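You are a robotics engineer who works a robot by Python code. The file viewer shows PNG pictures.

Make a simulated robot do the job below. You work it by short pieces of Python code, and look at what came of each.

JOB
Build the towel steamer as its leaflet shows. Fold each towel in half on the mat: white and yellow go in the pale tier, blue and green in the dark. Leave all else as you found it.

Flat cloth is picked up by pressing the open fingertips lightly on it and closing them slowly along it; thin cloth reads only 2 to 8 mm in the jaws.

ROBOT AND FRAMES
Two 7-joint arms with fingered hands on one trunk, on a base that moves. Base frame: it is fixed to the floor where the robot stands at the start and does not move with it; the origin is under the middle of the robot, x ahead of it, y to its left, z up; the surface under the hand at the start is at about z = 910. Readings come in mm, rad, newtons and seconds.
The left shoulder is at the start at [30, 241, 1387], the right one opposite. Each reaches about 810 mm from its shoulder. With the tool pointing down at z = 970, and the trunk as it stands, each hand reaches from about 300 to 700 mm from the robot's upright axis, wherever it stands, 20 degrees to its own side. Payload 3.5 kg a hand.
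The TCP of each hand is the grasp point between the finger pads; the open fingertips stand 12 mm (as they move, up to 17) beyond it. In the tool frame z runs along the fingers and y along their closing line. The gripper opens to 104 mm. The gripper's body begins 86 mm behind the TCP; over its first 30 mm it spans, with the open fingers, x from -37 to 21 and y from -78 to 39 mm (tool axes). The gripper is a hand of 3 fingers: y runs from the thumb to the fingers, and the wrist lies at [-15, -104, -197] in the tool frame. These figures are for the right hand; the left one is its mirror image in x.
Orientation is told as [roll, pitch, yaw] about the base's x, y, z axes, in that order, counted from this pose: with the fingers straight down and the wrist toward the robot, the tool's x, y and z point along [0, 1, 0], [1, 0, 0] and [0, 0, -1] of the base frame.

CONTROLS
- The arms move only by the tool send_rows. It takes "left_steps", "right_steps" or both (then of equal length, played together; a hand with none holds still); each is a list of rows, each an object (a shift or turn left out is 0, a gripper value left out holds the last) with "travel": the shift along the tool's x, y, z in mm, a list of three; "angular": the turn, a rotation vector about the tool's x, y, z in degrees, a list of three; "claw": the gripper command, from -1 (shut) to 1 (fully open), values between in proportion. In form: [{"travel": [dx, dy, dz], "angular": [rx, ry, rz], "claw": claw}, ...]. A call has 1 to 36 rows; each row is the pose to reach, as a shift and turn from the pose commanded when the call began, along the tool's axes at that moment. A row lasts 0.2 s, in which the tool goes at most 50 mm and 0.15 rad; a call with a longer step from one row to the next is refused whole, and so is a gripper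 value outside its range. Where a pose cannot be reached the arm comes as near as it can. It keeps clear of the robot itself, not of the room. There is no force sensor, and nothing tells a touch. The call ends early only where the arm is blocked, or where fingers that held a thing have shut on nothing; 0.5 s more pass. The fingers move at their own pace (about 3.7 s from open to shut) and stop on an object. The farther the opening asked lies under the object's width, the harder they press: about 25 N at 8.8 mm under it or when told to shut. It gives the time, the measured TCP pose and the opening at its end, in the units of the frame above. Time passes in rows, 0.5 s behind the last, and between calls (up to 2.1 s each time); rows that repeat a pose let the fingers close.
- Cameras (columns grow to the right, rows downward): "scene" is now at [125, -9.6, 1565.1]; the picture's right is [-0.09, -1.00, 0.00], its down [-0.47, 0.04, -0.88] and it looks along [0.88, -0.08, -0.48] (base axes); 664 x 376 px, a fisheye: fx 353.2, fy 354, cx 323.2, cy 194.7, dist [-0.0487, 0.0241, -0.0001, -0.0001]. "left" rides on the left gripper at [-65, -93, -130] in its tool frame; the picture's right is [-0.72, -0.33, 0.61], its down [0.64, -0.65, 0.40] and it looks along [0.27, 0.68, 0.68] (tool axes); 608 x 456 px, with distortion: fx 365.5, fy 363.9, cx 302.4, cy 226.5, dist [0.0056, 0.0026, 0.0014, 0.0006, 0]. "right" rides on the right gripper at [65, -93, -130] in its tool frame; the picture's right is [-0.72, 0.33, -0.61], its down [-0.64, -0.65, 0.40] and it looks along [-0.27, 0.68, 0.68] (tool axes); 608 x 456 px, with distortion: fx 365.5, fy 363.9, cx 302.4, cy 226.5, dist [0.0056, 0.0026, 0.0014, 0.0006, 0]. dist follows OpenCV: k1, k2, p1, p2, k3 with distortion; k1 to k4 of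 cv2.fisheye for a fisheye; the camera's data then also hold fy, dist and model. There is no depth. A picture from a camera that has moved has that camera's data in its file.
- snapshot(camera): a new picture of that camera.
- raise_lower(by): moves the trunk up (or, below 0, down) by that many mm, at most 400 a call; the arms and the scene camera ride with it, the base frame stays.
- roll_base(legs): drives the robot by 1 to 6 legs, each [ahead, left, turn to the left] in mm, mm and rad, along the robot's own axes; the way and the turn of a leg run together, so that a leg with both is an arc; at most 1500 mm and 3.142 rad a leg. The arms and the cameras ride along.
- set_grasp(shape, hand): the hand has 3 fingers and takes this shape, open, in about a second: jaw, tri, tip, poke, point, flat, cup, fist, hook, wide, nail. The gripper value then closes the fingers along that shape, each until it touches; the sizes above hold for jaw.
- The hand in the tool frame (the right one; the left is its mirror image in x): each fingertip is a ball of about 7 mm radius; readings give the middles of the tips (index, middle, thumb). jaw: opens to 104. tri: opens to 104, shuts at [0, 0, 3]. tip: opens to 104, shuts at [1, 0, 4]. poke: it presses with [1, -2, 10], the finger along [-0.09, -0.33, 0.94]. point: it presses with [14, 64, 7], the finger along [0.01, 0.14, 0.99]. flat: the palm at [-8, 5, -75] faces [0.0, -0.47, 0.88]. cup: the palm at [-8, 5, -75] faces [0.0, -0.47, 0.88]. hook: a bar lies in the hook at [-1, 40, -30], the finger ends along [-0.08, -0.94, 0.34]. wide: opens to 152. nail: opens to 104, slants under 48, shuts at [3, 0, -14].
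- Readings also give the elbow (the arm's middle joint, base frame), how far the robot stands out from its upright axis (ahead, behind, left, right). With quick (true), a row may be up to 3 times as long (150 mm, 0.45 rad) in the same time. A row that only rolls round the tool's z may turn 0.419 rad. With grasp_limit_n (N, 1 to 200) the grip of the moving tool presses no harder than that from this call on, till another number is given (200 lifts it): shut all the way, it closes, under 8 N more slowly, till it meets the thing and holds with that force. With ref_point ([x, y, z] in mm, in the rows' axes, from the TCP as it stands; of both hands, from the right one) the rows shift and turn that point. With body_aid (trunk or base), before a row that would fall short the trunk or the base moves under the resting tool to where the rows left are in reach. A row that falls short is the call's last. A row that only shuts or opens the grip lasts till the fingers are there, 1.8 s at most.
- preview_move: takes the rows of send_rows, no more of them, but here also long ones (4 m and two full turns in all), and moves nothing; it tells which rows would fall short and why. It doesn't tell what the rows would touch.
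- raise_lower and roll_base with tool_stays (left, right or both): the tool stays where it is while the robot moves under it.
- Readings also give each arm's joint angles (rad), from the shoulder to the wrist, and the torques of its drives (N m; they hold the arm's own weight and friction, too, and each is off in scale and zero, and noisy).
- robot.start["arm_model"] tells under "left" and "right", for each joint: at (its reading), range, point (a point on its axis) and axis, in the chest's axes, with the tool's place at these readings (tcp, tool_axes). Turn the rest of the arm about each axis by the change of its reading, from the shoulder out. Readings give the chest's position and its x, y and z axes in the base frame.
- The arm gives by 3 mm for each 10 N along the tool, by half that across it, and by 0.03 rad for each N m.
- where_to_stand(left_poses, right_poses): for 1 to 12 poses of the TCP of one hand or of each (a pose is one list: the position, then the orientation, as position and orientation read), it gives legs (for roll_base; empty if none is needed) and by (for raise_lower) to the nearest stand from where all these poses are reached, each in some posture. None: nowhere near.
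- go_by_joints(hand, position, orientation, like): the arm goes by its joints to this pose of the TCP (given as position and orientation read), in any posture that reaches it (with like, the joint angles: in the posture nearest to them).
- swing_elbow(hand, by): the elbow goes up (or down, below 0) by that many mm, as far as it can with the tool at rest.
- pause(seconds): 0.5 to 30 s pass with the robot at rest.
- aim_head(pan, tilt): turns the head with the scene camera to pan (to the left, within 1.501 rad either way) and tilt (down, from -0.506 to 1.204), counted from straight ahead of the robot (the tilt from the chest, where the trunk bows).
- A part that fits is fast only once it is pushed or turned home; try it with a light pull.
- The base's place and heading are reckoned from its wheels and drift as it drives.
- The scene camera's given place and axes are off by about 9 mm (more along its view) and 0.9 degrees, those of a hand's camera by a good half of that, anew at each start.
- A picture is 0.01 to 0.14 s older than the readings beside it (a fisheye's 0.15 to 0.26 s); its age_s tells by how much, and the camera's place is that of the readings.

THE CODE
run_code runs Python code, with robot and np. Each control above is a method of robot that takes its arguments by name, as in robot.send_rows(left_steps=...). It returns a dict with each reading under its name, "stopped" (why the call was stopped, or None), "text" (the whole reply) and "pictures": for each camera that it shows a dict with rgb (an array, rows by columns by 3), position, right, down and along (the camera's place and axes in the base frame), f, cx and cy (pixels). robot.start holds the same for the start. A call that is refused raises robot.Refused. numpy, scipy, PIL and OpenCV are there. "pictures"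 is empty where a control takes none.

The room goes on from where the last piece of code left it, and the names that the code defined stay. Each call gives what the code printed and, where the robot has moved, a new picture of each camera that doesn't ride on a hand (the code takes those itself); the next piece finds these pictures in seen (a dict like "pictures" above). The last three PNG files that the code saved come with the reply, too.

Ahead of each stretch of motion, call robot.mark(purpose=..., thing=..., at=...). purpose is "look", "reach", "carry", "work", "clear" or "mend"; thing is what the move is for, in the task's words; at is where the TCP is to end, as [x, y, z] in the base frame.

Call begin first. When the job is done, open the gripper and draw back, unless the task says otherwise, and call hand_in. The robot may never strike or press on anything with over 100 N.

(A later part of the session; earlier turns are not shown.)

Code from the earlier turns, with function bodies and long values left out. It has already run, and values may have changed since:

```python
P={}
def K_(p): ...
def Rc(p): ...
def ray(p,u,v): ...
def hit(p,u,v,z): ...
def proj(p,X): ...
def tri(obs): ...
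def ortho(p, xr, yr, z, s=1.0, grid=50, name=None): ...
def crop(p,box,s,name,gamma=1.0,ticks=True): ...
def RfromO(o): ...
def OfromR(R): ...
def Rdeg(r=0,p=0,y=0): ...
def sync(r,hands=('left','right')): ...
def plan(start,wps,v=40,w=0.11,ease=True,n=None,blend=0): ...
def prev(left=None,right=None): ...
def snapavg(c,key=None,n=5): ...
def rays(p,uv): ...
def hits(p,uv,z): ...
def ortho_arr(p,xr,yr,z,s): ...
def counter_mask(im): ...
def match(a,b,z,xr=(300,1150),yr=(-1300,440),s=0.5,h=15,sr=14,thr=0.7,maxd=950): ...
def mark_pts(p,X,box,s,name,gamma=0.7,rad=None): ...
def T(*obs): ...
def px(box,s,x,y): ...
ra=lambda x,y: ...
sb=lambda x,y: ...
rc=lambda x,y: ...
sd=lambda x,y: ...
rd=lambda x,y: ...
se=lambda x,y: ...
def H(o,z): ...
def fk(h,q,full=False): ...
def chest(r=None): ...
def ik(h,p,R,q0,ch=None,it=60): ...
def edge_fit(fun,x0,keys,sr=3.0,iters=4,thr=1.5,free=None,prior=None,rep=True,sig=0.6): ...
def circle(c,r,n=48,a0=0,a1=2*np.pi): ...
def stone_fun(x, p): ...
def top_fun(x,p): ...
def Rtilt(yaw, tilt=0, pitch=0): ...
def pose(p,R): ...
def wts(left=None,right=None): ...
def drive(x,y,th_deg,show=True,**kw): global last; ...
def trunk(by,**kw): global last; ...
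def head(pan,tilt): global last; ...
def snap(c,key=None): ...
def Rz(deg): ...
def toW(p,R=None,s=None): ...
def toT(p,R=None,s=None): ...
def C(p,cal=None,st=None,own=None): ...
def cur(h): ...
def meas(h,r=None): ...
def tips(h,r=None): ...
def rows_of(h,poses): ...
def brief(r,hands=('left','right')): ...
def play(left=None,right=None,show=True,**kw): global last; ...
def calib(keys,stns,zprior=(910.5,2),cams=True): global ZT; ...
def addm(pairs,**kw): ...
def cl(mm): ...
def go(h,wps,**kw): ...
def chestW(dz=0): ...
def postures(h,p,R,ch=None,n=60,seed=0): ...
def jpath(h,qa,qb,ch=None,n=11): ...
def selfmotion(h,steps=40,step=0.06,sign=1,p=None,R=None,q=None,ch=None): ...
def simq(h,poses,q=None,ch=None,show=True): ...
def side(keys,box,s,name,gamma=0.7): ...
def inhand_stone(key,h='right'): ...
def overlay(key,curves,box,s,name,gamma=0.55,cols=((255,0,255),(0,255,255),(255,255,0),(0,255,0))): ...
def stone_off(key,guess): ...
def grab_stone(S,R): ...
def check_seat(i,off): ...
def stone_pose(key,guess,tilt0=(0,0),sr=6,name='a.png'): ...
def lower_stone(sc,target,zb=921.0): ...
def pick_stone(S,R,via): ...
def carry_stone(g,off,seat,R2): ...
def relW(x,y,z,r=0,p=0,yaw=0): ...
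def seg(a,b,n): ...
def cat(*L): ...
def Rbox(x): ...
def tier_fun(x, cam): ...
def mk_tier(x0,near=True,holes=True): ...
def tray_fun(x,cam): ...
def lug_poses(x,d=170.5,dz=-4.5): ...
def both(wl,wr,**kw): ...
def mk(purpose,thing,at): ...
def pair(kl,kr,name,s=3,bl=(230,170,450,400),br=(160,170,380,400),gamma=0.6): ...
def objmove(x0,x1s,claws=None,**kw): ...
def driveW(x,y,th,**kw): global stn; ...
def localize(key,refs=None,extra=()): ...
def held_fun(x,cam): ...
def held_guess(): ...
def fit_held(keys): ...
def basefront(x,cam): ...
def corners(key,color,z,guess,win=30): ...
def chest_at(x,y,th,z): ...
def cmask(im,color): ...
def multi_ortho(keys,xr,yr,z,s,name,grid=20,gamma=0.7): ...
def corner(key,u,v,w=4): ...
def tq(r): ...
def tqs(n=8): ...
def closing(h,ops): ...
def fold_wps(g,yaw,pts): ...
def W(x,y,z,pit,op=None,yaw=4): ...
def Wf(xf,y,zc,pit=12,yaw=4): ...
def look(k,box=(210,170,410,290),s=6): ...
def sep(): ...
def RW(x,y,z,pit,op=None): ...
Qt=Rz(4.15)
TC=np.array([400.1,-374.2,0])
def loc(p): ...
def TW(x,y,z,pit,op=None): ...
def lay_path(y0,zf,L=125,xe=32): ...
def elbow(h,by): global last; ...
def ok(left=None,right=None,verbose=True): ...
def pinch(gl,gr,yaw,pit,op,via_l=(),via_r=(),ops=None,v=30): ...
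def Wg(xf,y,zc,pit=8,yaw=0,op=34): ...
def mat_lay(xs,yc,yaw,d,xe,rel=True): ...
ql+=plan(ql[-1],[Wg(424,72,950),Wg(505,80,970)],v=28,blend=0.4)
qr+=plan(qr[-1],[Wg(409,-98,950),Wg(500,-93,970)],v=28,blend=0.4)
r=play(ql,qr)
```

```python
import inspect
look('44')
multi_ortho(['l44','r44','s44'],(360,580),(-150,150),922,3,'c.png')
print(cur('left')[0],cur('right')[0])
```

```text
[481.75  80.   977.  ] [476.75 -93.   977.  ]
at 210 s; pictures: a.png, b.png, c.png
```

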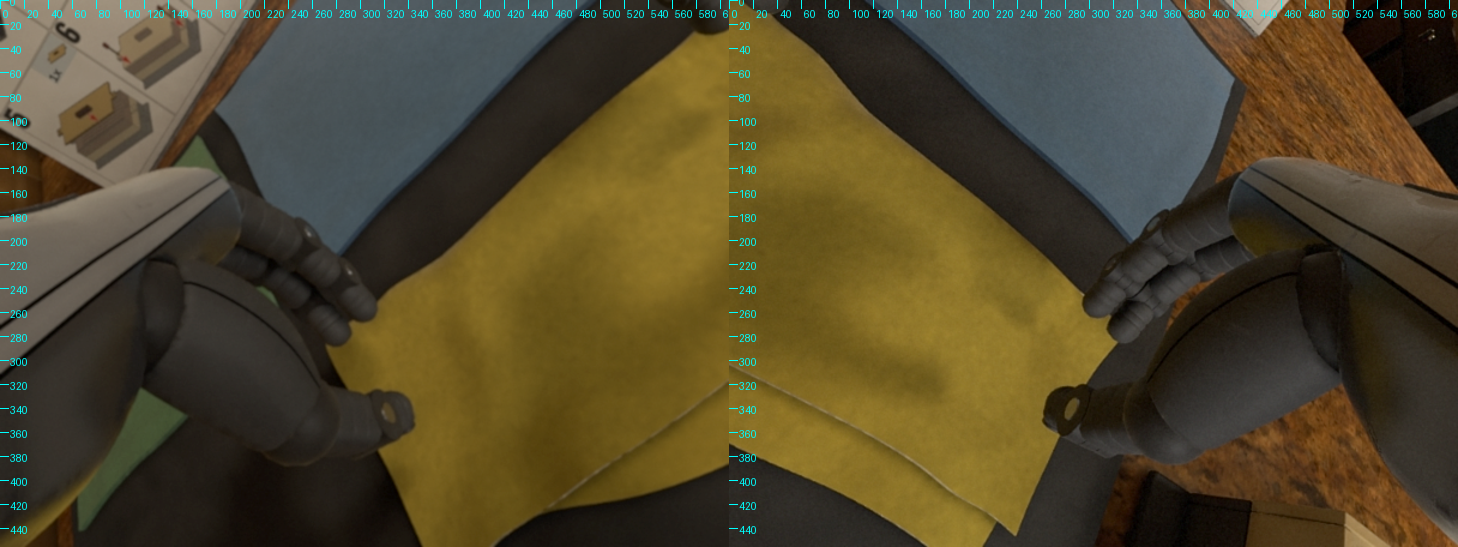

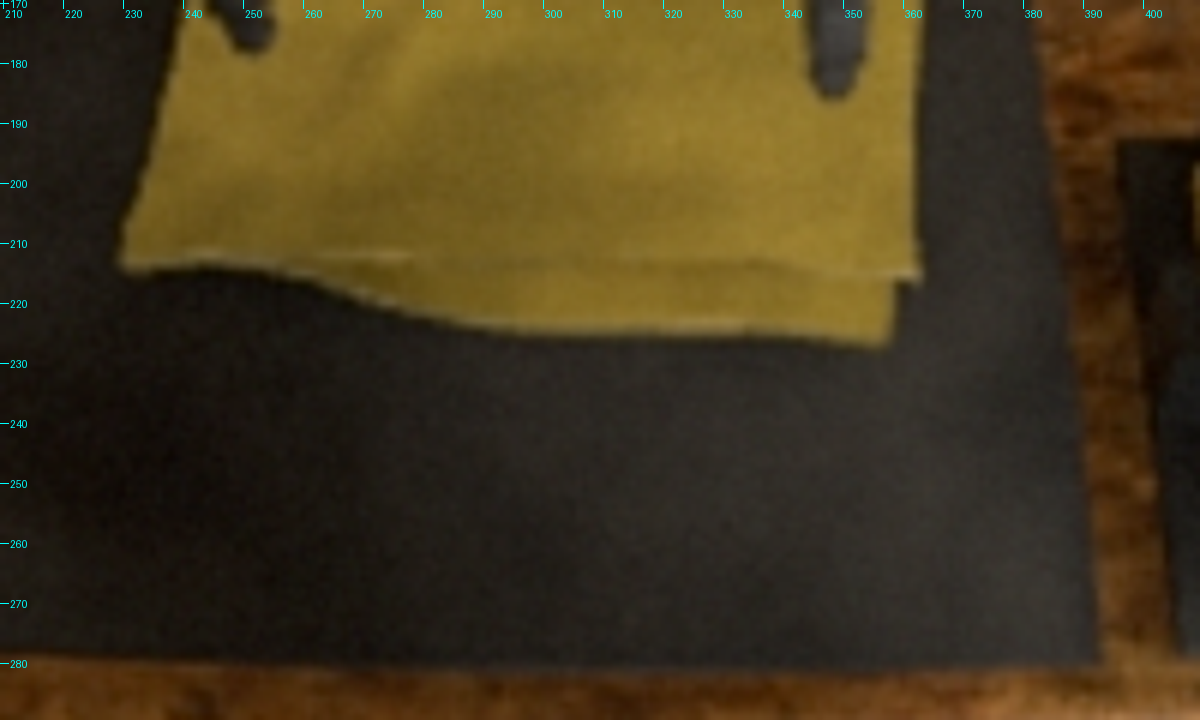

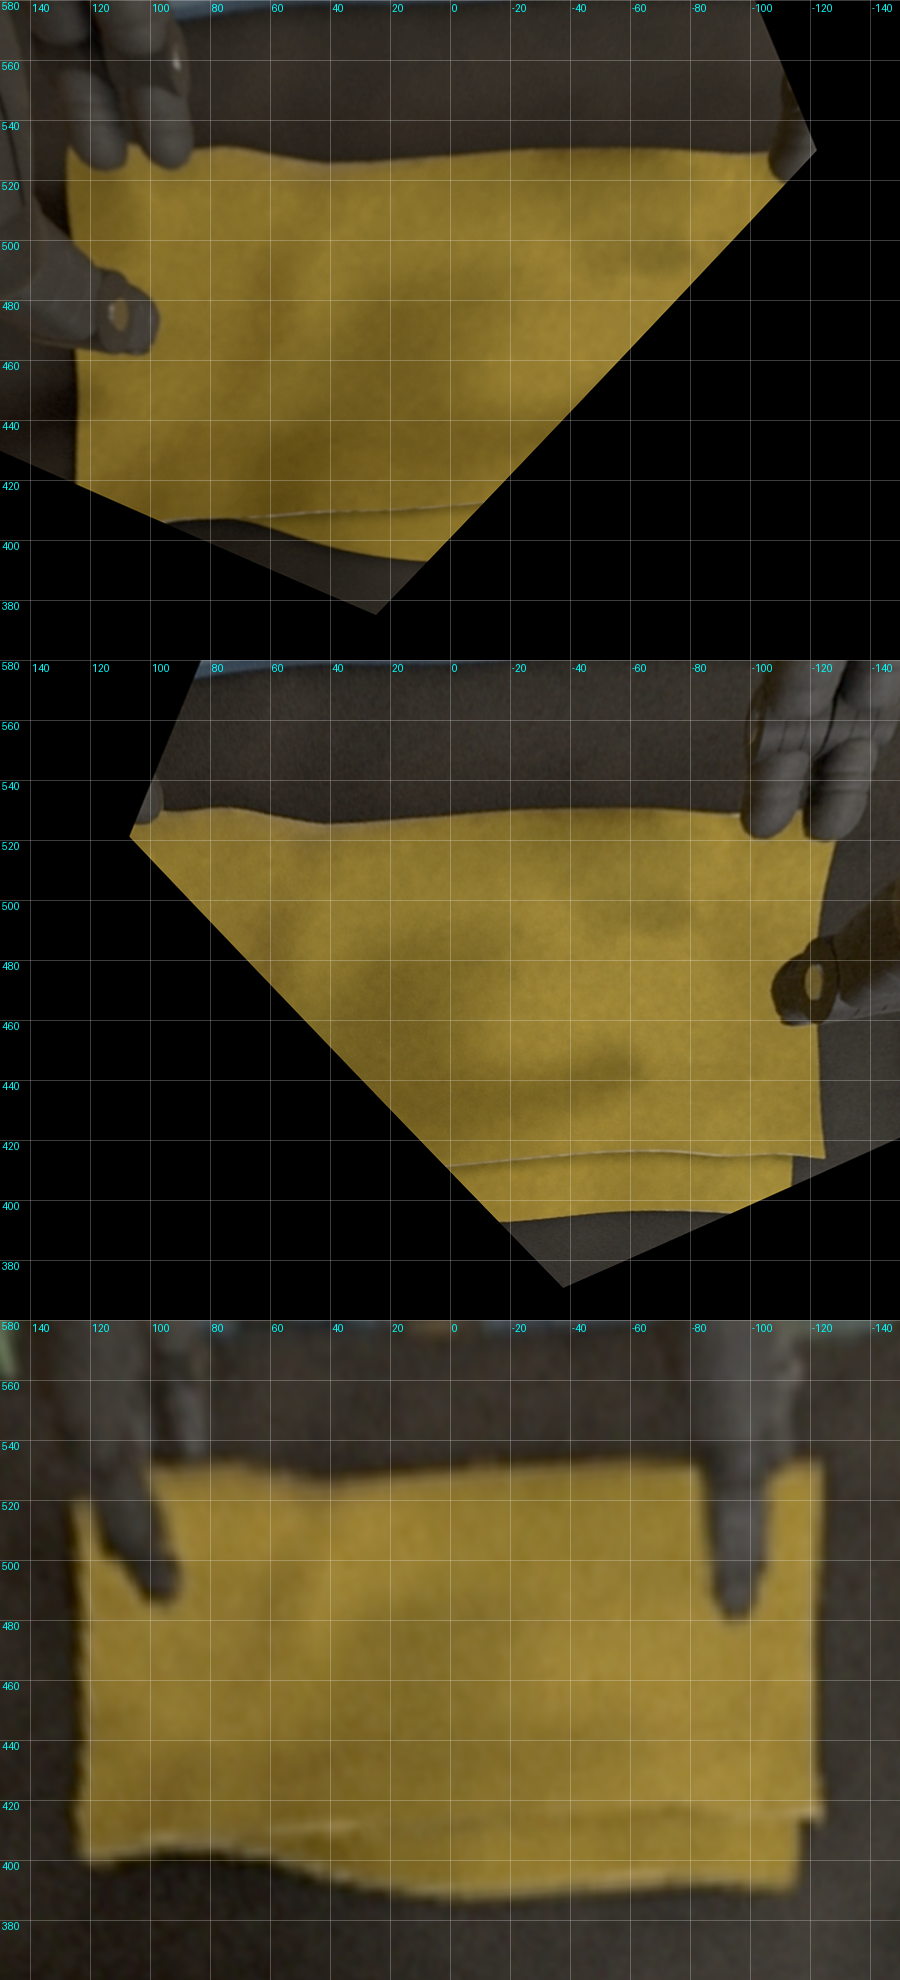

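```python
qr=go('right',[Wg(446,-58,946),Wg(444,-58,934)],v=25,blend=0.4)
qr+=[Wg(444,-58,930),Wg(444,-58,928),Wg(444,-58,928)]
qr+=plan(qr[-1],[Wg(421,-56,928)],v=7)
qr+=[qr[-1]]
qr+=plan(qr[-1],[Wg(421,-56,945),W(477,-92,977,8,34,0)],v=25,blend=0.4)
ok(None,qr)
mk('work','yellow towel',Wg(421,-56,928)[0])
r=play(None,qr); tq(r)
look('45')
multi_ortho(['r45','s45'],(360,580),(-150,150),922,3,'c.png')
```

```text
right elbow min z 1131 end [ 247. -340. 1167.]
t 214.5 stopped: None
  right W [477.16 -90.63 976.7 ] [0.3 8.2 0.2] open 32.0 elbow [245.0, -340.0, 1165.0] q [0.941, 0.213, -1.096, 1.421, 0.436, -1.459, 1.049]
  tq [14.2, -0.64, 3.78, 3.94, -0.28, 0.46, -0.06] [12.0, -1.35, 3.78, 4.21, -0.41, 0.26, 0.0]
at 215 s; pictures: scene, a.png, b.png, c.png
```

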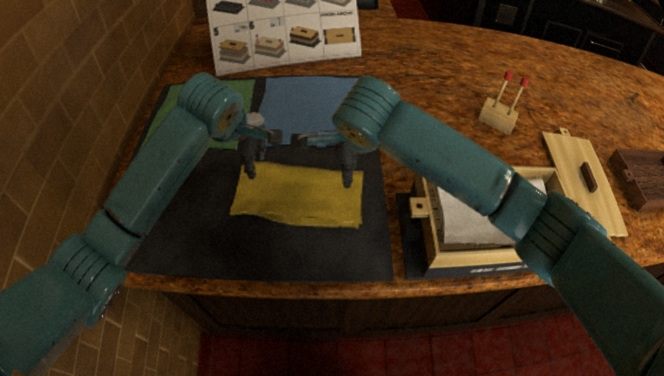

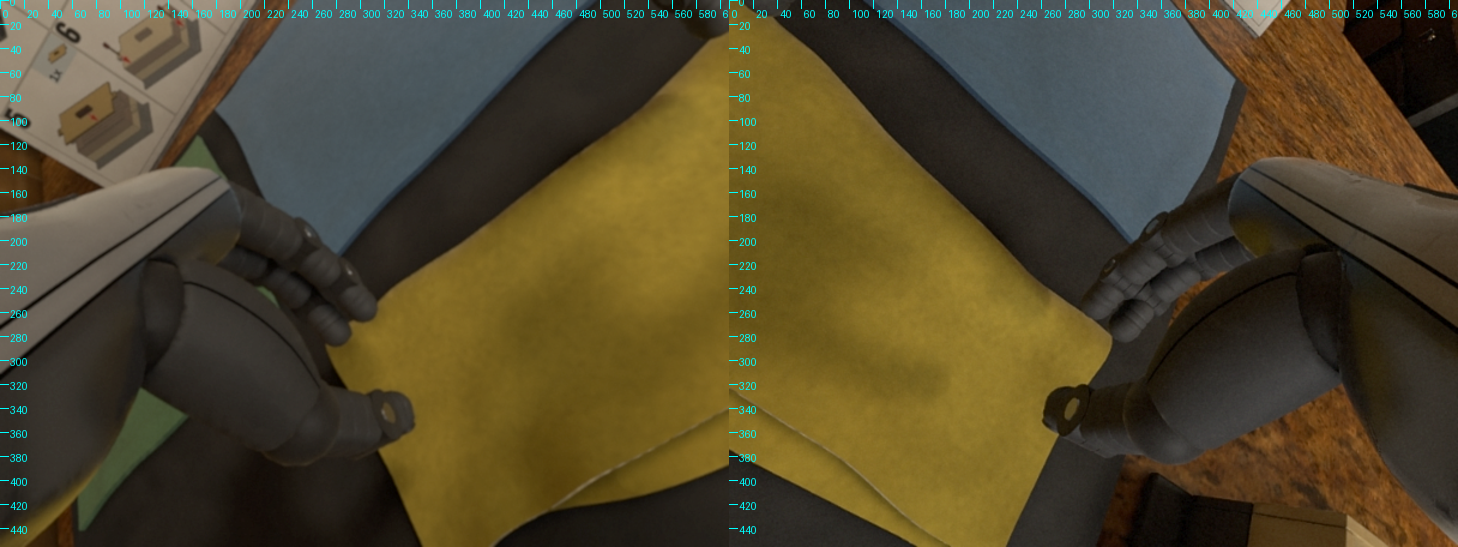

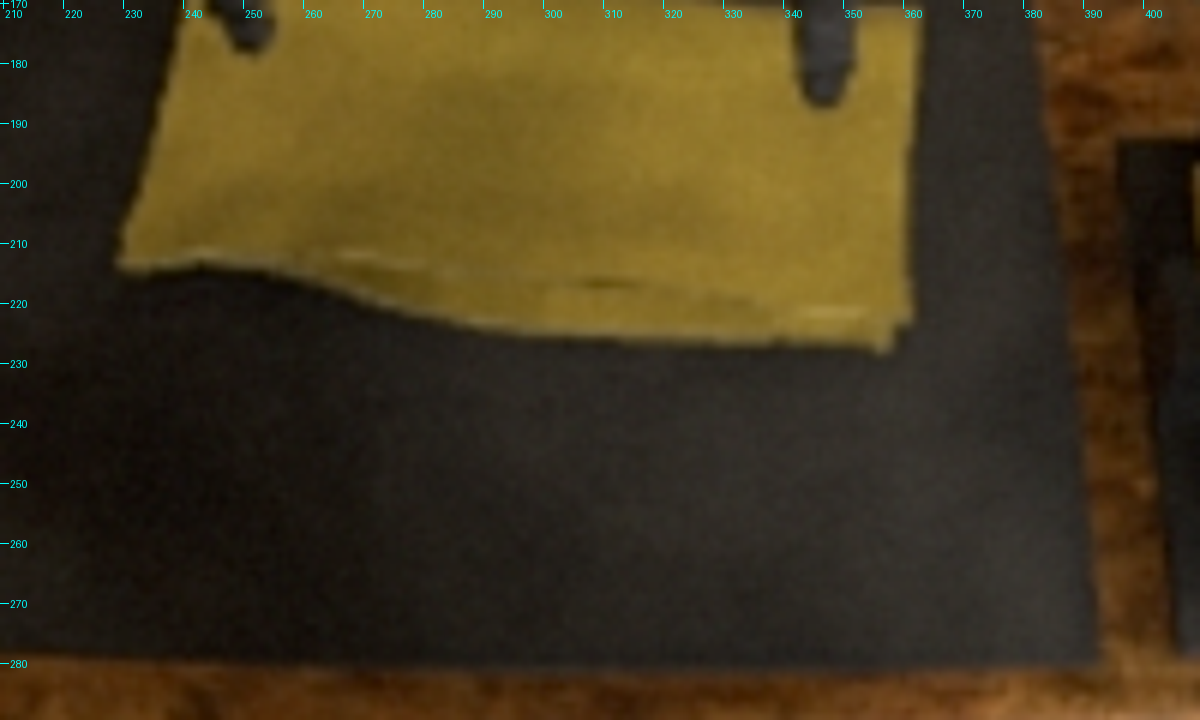

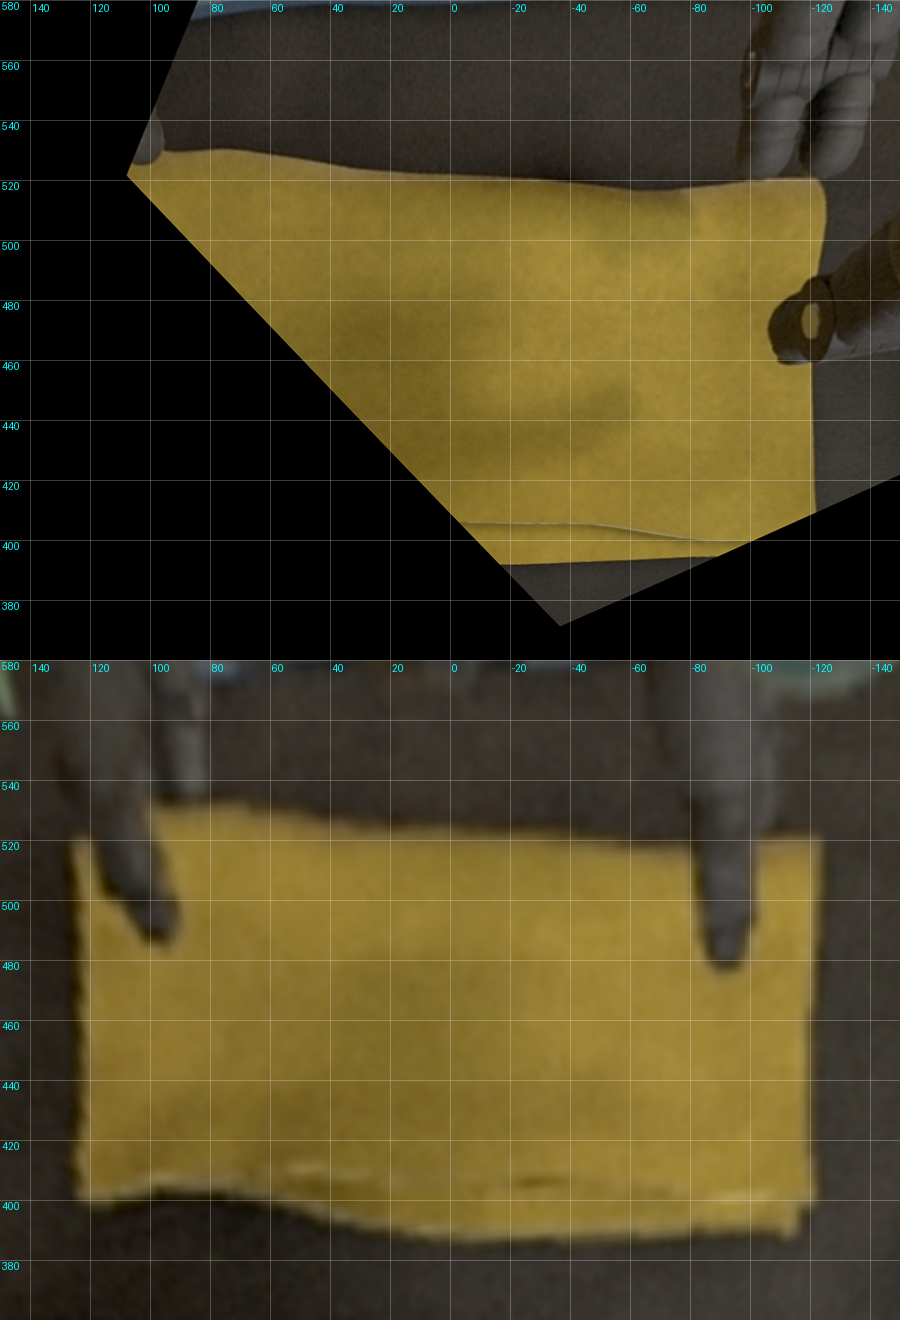

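```python
gl=[512,87,929]; gr=[501.5,-86,929]
mk('reach','yellow towel',gr)
r=pinch(gl,gr,0,6.5,34,ops=[28,22,14,0,0],v=18)
look('46')
```

```text
left elbow wall gap 129 min z 1122
right elbow min z 1158 end [ 242. -316. 1158.]
t 218.1 stopped: None
  left W [511.3   87.62 930.4 ] [ 0.1  6.4 -0.1] open 15.7 elbow [177.0, 215.0, 1124.0] q [0.728, 0.183, -0.651, 1.234, 0.278, -1.236, 0.49]
  right W [501.12 -84.76 929.1 ] [0.  6.7 0.1] open 13.8 elbow [241.0, -316.0, 1158.0] q [0.922, 0.133, -1.121, 1.178, 0.374, -1.269, 1.018]
  tq [13.25, 0.04, 2.89, 2.66, -0.19, 0.44, -0.05] [11.2, -2.23, 2.63, 3.8, -0.15, 0.16, -0.02]
[[-5.9, 9.9, 1.9], [11.6, 14.4, 3.0], [-2.2, -8.8, 1.3]] [[6.8, 9.6, 3.4], [-10.6, 12.3, 1.8], [2.1, -6.8, 0.1]]
at 218 s; pictures: scene, a.png, b.png
```

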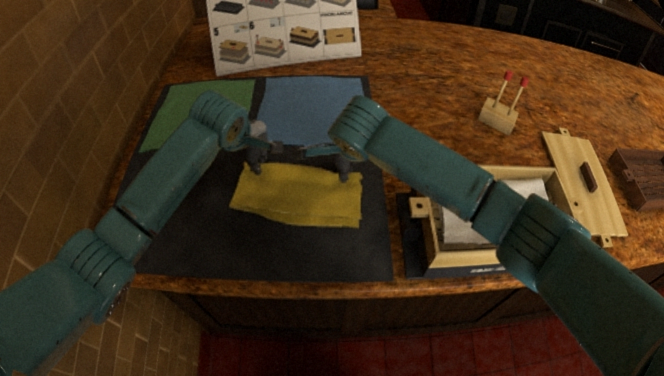

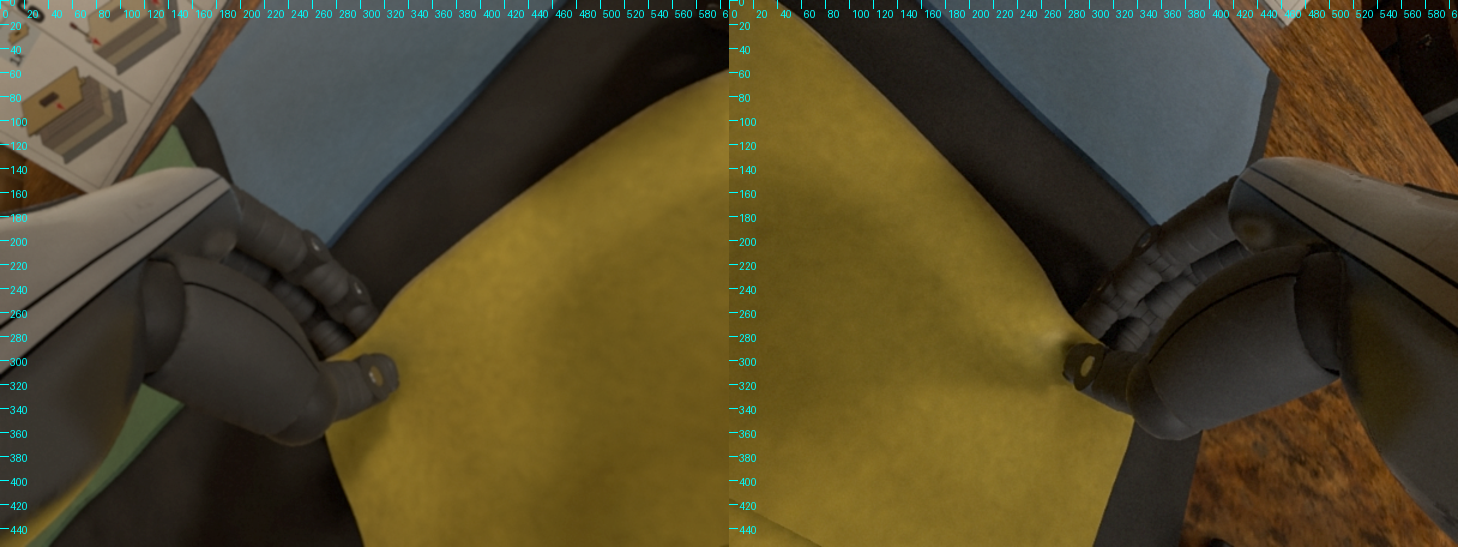

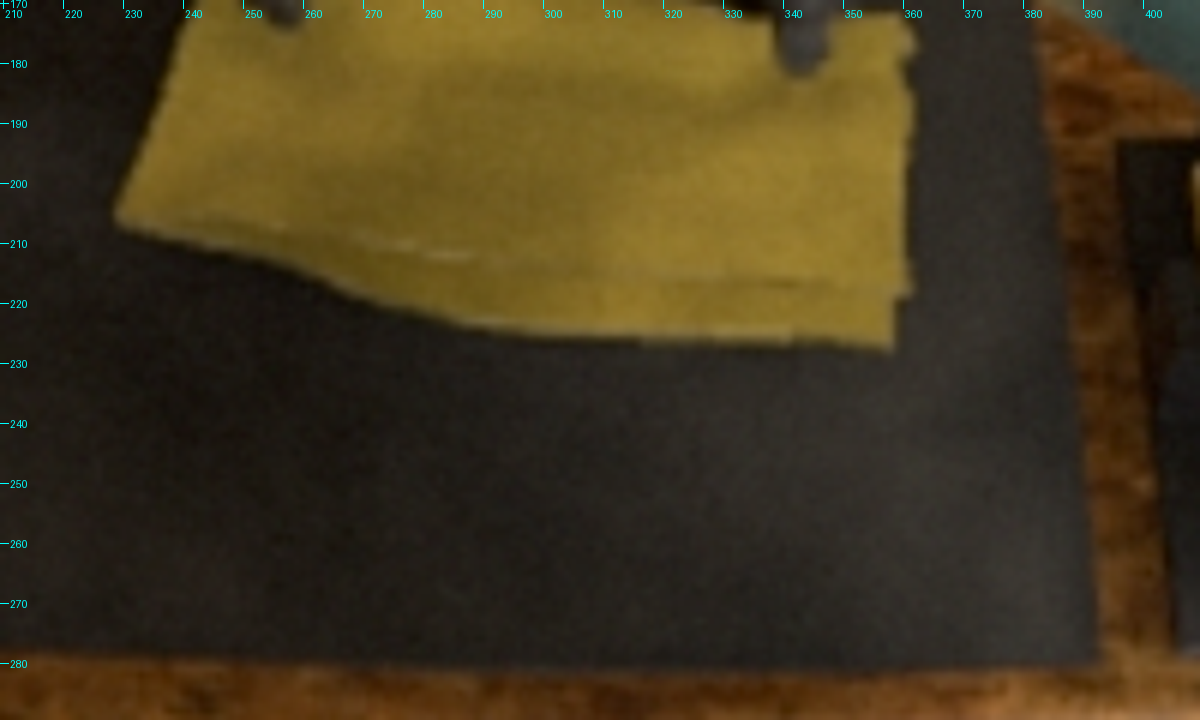

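```python
d=sep()/2; print(d)
pl,Rl,_=cur('left'); pr,Rr,_=cur('right')
ql,qr=both([(pl+[-6,0,25],Rl),RW(475,d+40,1020,-5),RW(450,d+15,1090,-14),RW(450,d,1160,-22)],[(pr+[-6,0,25],Rr),RW(475,-d+40,1020,-5),RW(450,-d+15,1090,-14),RW(450,-d,1160,-22)],v=22,blend=0.5)
ok(ql,qr)
mk('carry','yellow towel',qr[-1][0])
r=play(ql,qr); tq(r); print(r['left_fingertips'],r['right_fingertips'])
look('47',(200,60,460,240),4)
```

```text
86.65917435563303
left elbow wall gap 94 min z 1089
right elbow min z 1151 end [ 241. -415. 1186.]
t 221.8 stopped: None
  left W [ 394.44   39.09 1160.1 ] [ -0.2 -22.    3.9] open 9.6 elbow [155.0, 230.0, 1108.0] q [0.649, 0.246, -0.771, 2.328, -0.136, -1.855, 0.759]
  right W [ 407.36 -134.02 1159.8 ] [  0.1 -21.7   4. ] open 7.0 elbow [241.0, -418.0, 1189.0] q [0.993, 0.478, -1.101, 2.318, 0.148, -1.847, 1.192]
  tq [11.05, -1.78, 3.37, 2.48, -0.52, 0.58, -0.04] [10.01, -0.88, 4.1, 2.7, -0.79, 0.16, 0.04]
[[-5.3, 11.7, 3.0], [10.7, 13.5, 4.6], [-0.8, -7.9, 0.8]] [[6.5, 9.9, 3.7], [-9.7, 9.9, 2.8], [1.9, -5.7, 1.4]]
at 222 s; pictures: scene, a.png, b.png
```

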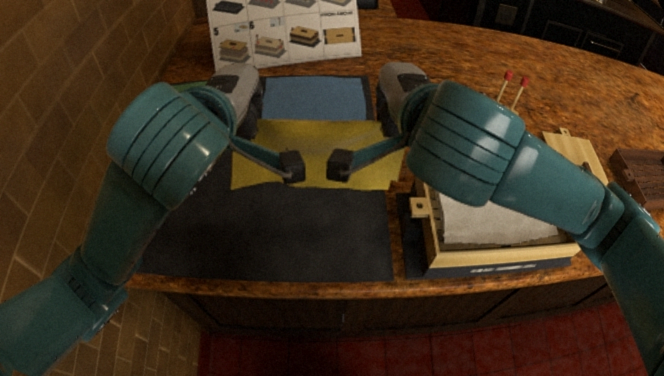

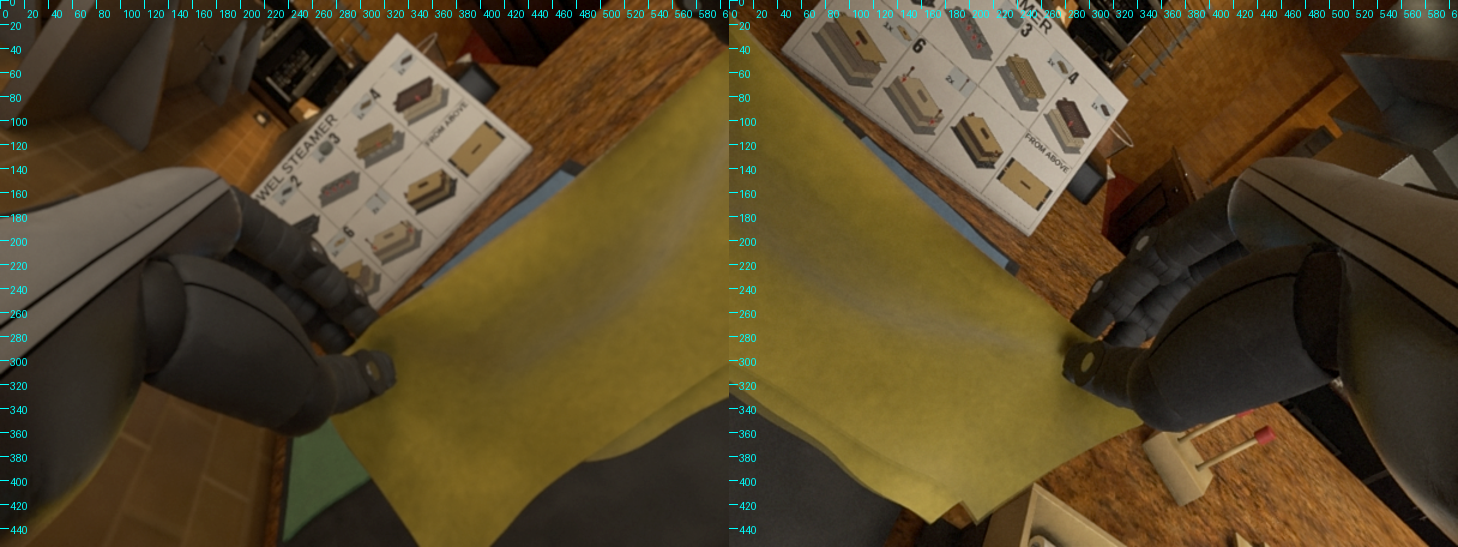

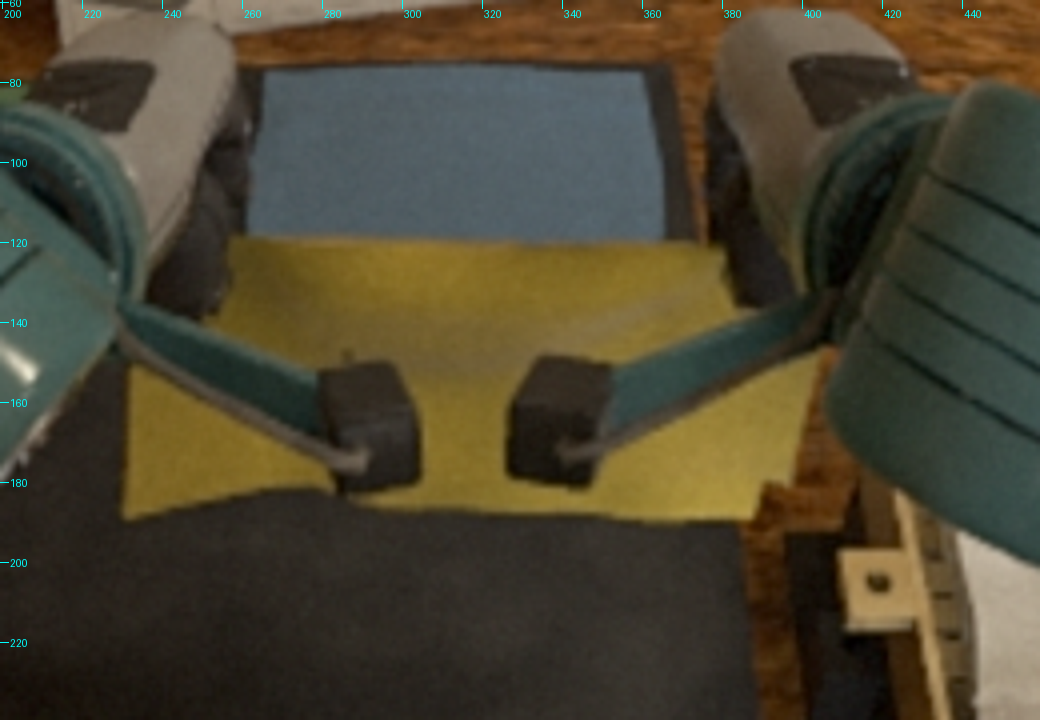

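```python
mk('carry','yellow towel',TW(-42,-90,1160,-22)[0])
r=driveW(-104,-410,4.1)
look('48',(200,60,460,280),4)
localize('s48')
print(loc(cur('left')[0]),loc(cur('right')[0]), loc(meas('left')[0]),loc(meas('right')[0]))
```

```text
t 224.9 stopped: None
  left W [ 336.24 -286.13 1160.2 ] [ -0.1 -22.    4.2] open 9.6 elbow [94.0, -96.0, 1108.0] q [0.649, 0.246, -0.77, 2.328, -0.136, -1.855, 0.759]
  right W [ 349.76 -459.24 1159.5 ] [  0.1 -21.6   4.3] open 7.0 elbow [183.0, -743.0, 1189.0] q [0.993, 0.476, -1.103, 2.318, 0.148, -1.847, 1.194]
  base [-112.5, -404.6, 0.064] chest [-93.6, -403.8, 1342.1]
s48-s2 n=134 0.03; s48-s3 n=174 0.04; s48-s4 n=82 0.03; s48-s5 n=132 0.03; s48-r1 n=109 0.05; s48-r2 n=88 0.06; 
stn {8: [2.2, 3.26, 0.49]} own {'s48': [-0.0, -0.12, -0.17, -0.03, 0.01, -0.01]}
[ -56.77   92.64 1160.2 ] [ -55.57  -81.   1159.5 ] [ -56.77   92.64 1160.2 ] [ -55.57  -81.   1159.5 ]
at 226 s; pictures: scene, a.png, b.png
```

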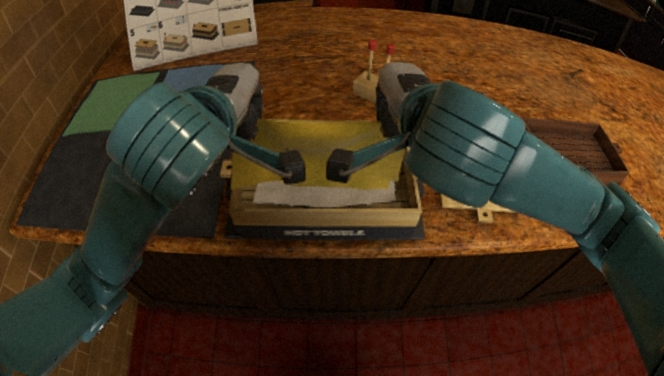

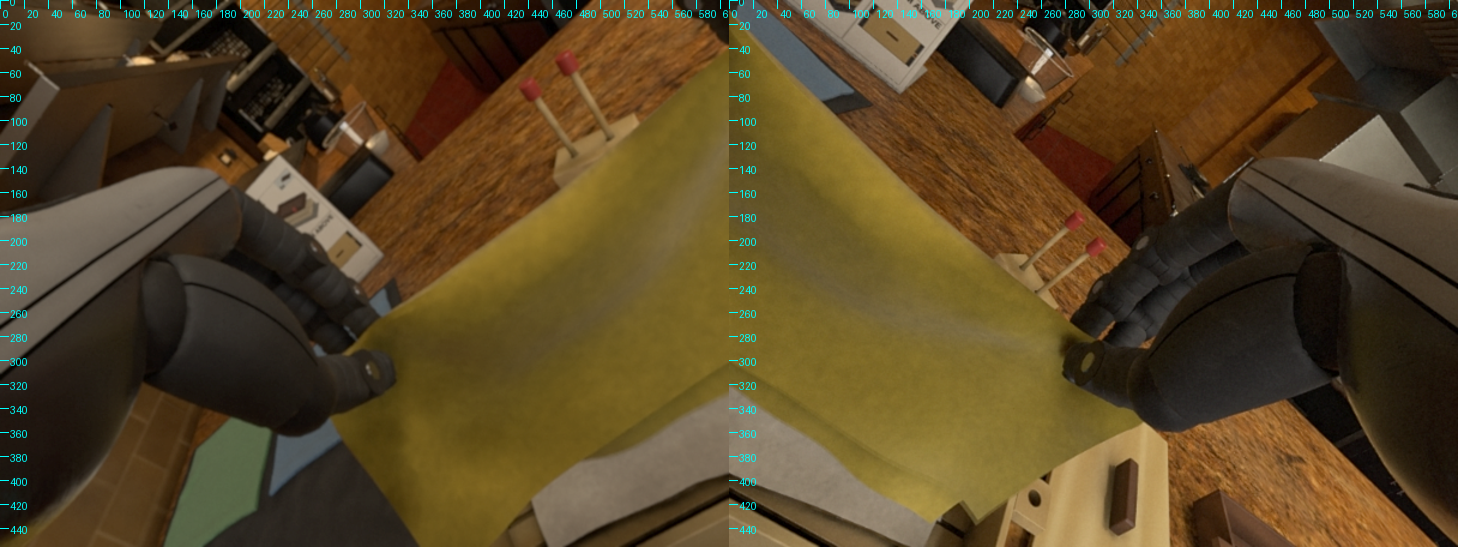

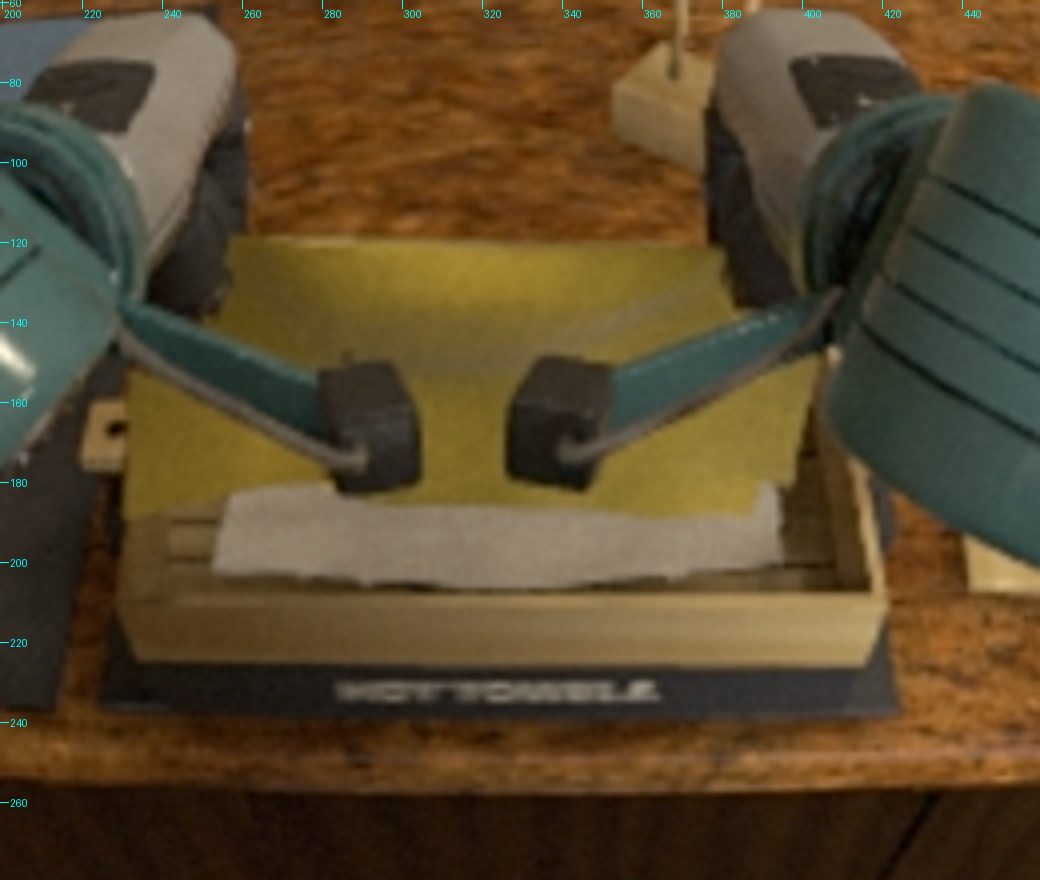

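```python
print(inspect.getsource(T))
for a,b in (((388,189),(167,436)),((398,180),(206,437))):
    p=T(('s48',)+a,('r48',)+b); print(loc(p))
print(TC,Qt)
ql,qr=lay_path(-1,971,L=127,xe=32)
for q in qr: print(loc(q[0]).round(),end='; ')
ok(ql,qr)
```

```text
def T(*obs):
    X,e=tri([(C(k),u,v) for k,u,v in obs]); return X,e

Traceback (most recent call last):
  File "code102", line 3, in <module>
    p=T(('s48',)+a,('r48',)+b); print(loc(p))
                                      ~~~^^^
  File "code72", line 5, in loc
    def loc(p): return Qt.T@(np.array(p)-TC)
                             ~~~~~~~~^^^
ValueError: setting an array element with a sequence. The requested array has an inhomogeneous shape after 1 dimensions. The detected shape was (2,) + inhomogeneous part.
at 226 s; pictures: none, as the robot has not moved
```

```python
for a,b in (((388,189),(167,436)),((398,180),(206,437))):
    p,e=T(('s48',)+a,('r48',)+b); print(loc(p),e)
print(loc(hit(C('s48'),230,189,1035)))
print(TC,Qt)
ql,qr=lay_path(-1,971,L=127,xe=32)
for q in qr: print(loc(q[0]).round(),end='; ')
ok(ql,qr)
```

```text
[ -59.08 -101.08 1020.22] [1.0, 1.0]
[ -66.69 -110.91 1052.21] [1.8, 1.8]
[ -70.03  145.26 1035.  ]
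[ 400.1 -374.2    0. ] [[ 1.   -0.07  0.  ]
 [ 0.07  1.    0.  ]
 [ 0.    0.    1.  ]]
[ -53.  -82. 1158.]; [ -45.  -86. 1152.]; [ -43.  -88. 1139.]; [ -46.  -88. 1125.]; [ -54.  -88. 1113.]; [ -58.  -88. 1101.]; [ -52.  -88. 1087.]; [ -43.  -88. 1076.]; [ -32.  -88. 1066.]; [ -22.  -88. 1055.]; [ -12.  -88. 1045.]; [  -2.  -88. 1034.]; [   9.  -88. 1024.]; [  19.  -88. 1013.]; [  28.  -88. 1002.]; [ 31. -88. 991.]; [ 32. -88. 988.]; left elbow wall gap 446 min z 1093
right elbow min z 1166 end [ 182. -716. 1166.]
at 226 s; pictures: scene
```

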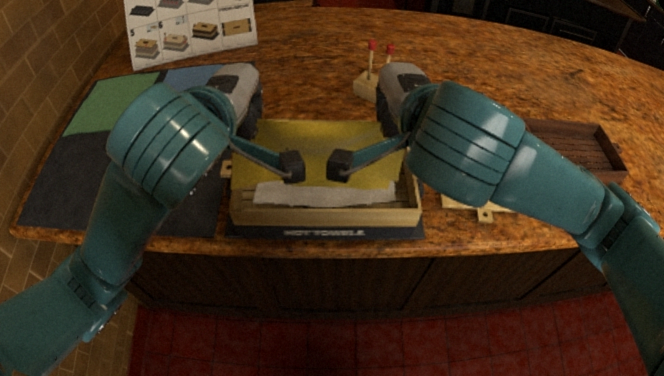

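```python
crop(P['r48'],(100,300,380,456),4,'a.png',0.7)
crop(P['s48'],(350,130,420,210),10,'b.png',0.7)
crop(P['l48'],(260,280,608,456),3,'c.png',0.7)
```

```text
at 226 s; pictures: a.png, b.png, c.png
```

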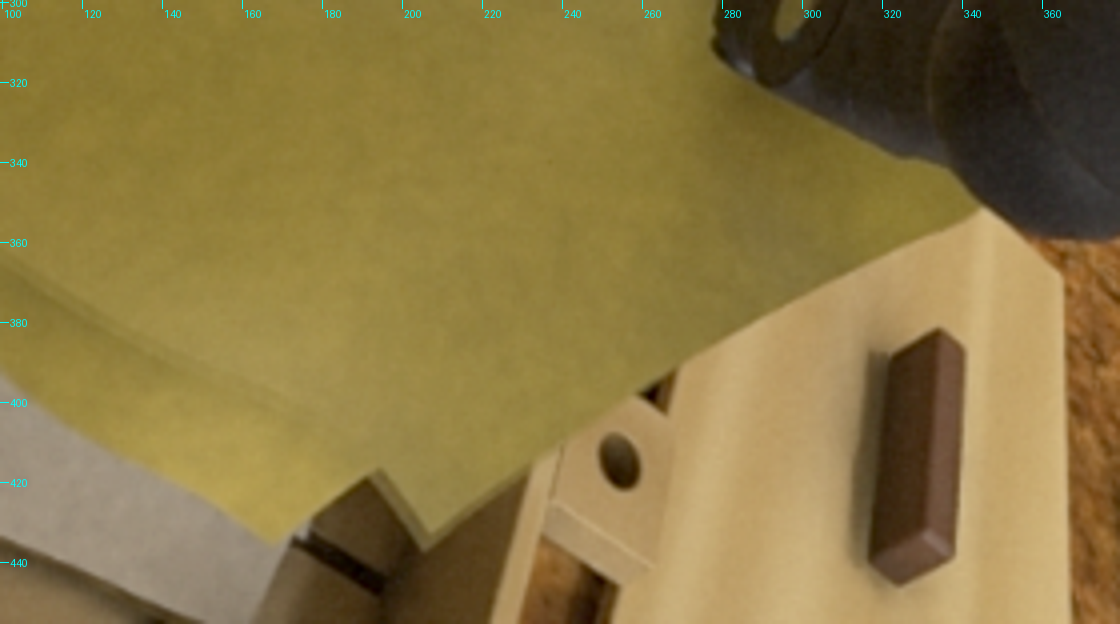

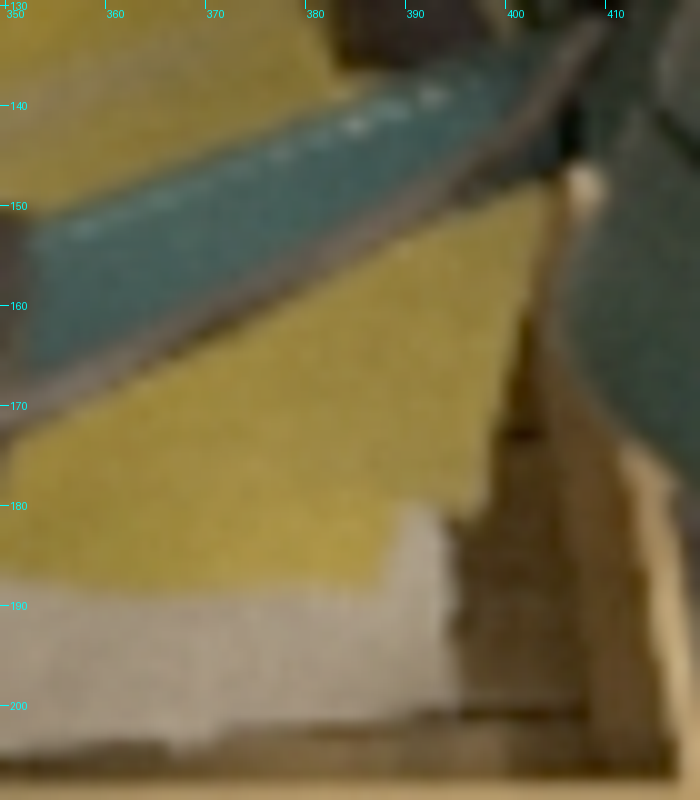

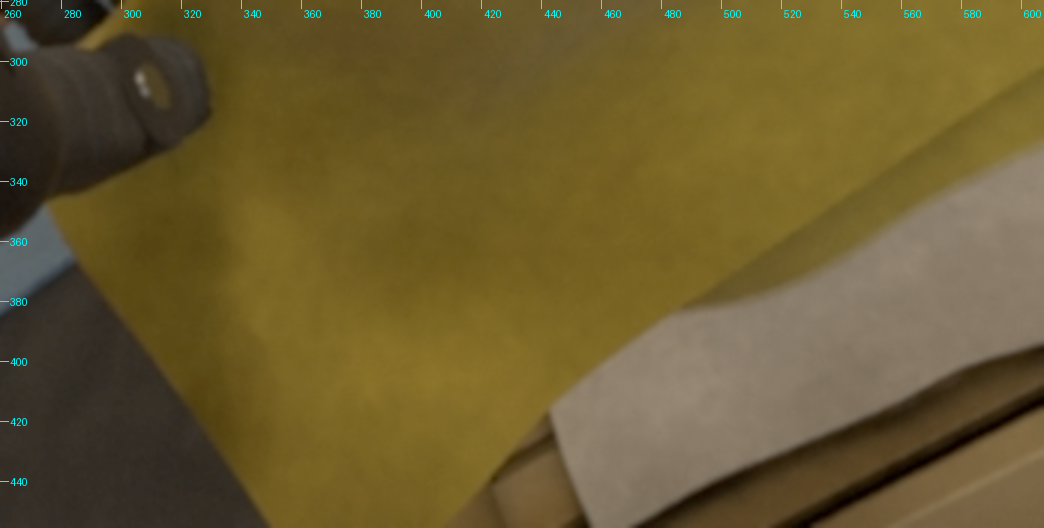

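```python
def lay2(y0,zf,L=130,xe=40,ze=20):
    pts=[(-48,zf+L+46,-20),(-52,zf+L+26,-18),(-67,zf+L+6,-16),(-60,zf+L-14,-14),(-16,zf+L-58,-11),(xe-10,zf+ze+12,-8),(xe,zf+ze,-8)]
    d=sep()/2
    return both([TW(x,y0+d,z,p) for x,z,p in pts],[TW(x,y0-d,z,p) for x,z,p in pts],v=14,blend=0.5)
ql,qr=lay2(-11,971,130,41,21)
ok(ql,qr)
mk('carry','yellow towel',qr[-1][0])
r=play(ql,qr); tq(r); print(loc(meas('left')[0]),loc(meas('right')[0]))
look('49',(200,120,460,280),4)
```

```text
left elbow wall gap 450 min z 1091
right elbow min z 1161 end [ 173. -732. 1161.]
t 230.7 stopped: None
  left W [ 436.06 -295.68  991.5 ] [-0.1 -8.   4.2] open 9.0 elbow [94.0, -119.0, 1103.0] q [0.635, 0.171, -0.757, 1.599, -0.012, -1.34, 0.778]
  right W [ 448.03 -468.78  992.2 ] [ 0.  -8.2  4.1] open 7.0 elbow [168.0, -733.1, 1161.0] q [0.887, 0.44, -1.141, 1.655, 0.237, -1.279, 1.105]
  tq [13.28, -2.67, 3.36, 3.76, -0.44, 0.55, -0.02] [10.85, -0.3, 4.23, 3.73, -0.57, 0.18, 0.02]
[ 41.55  75.72 991.5 ] [ 40.96 -97.8  992.2 ]
at 231 s; pictures: scene, a.png, b.png
```

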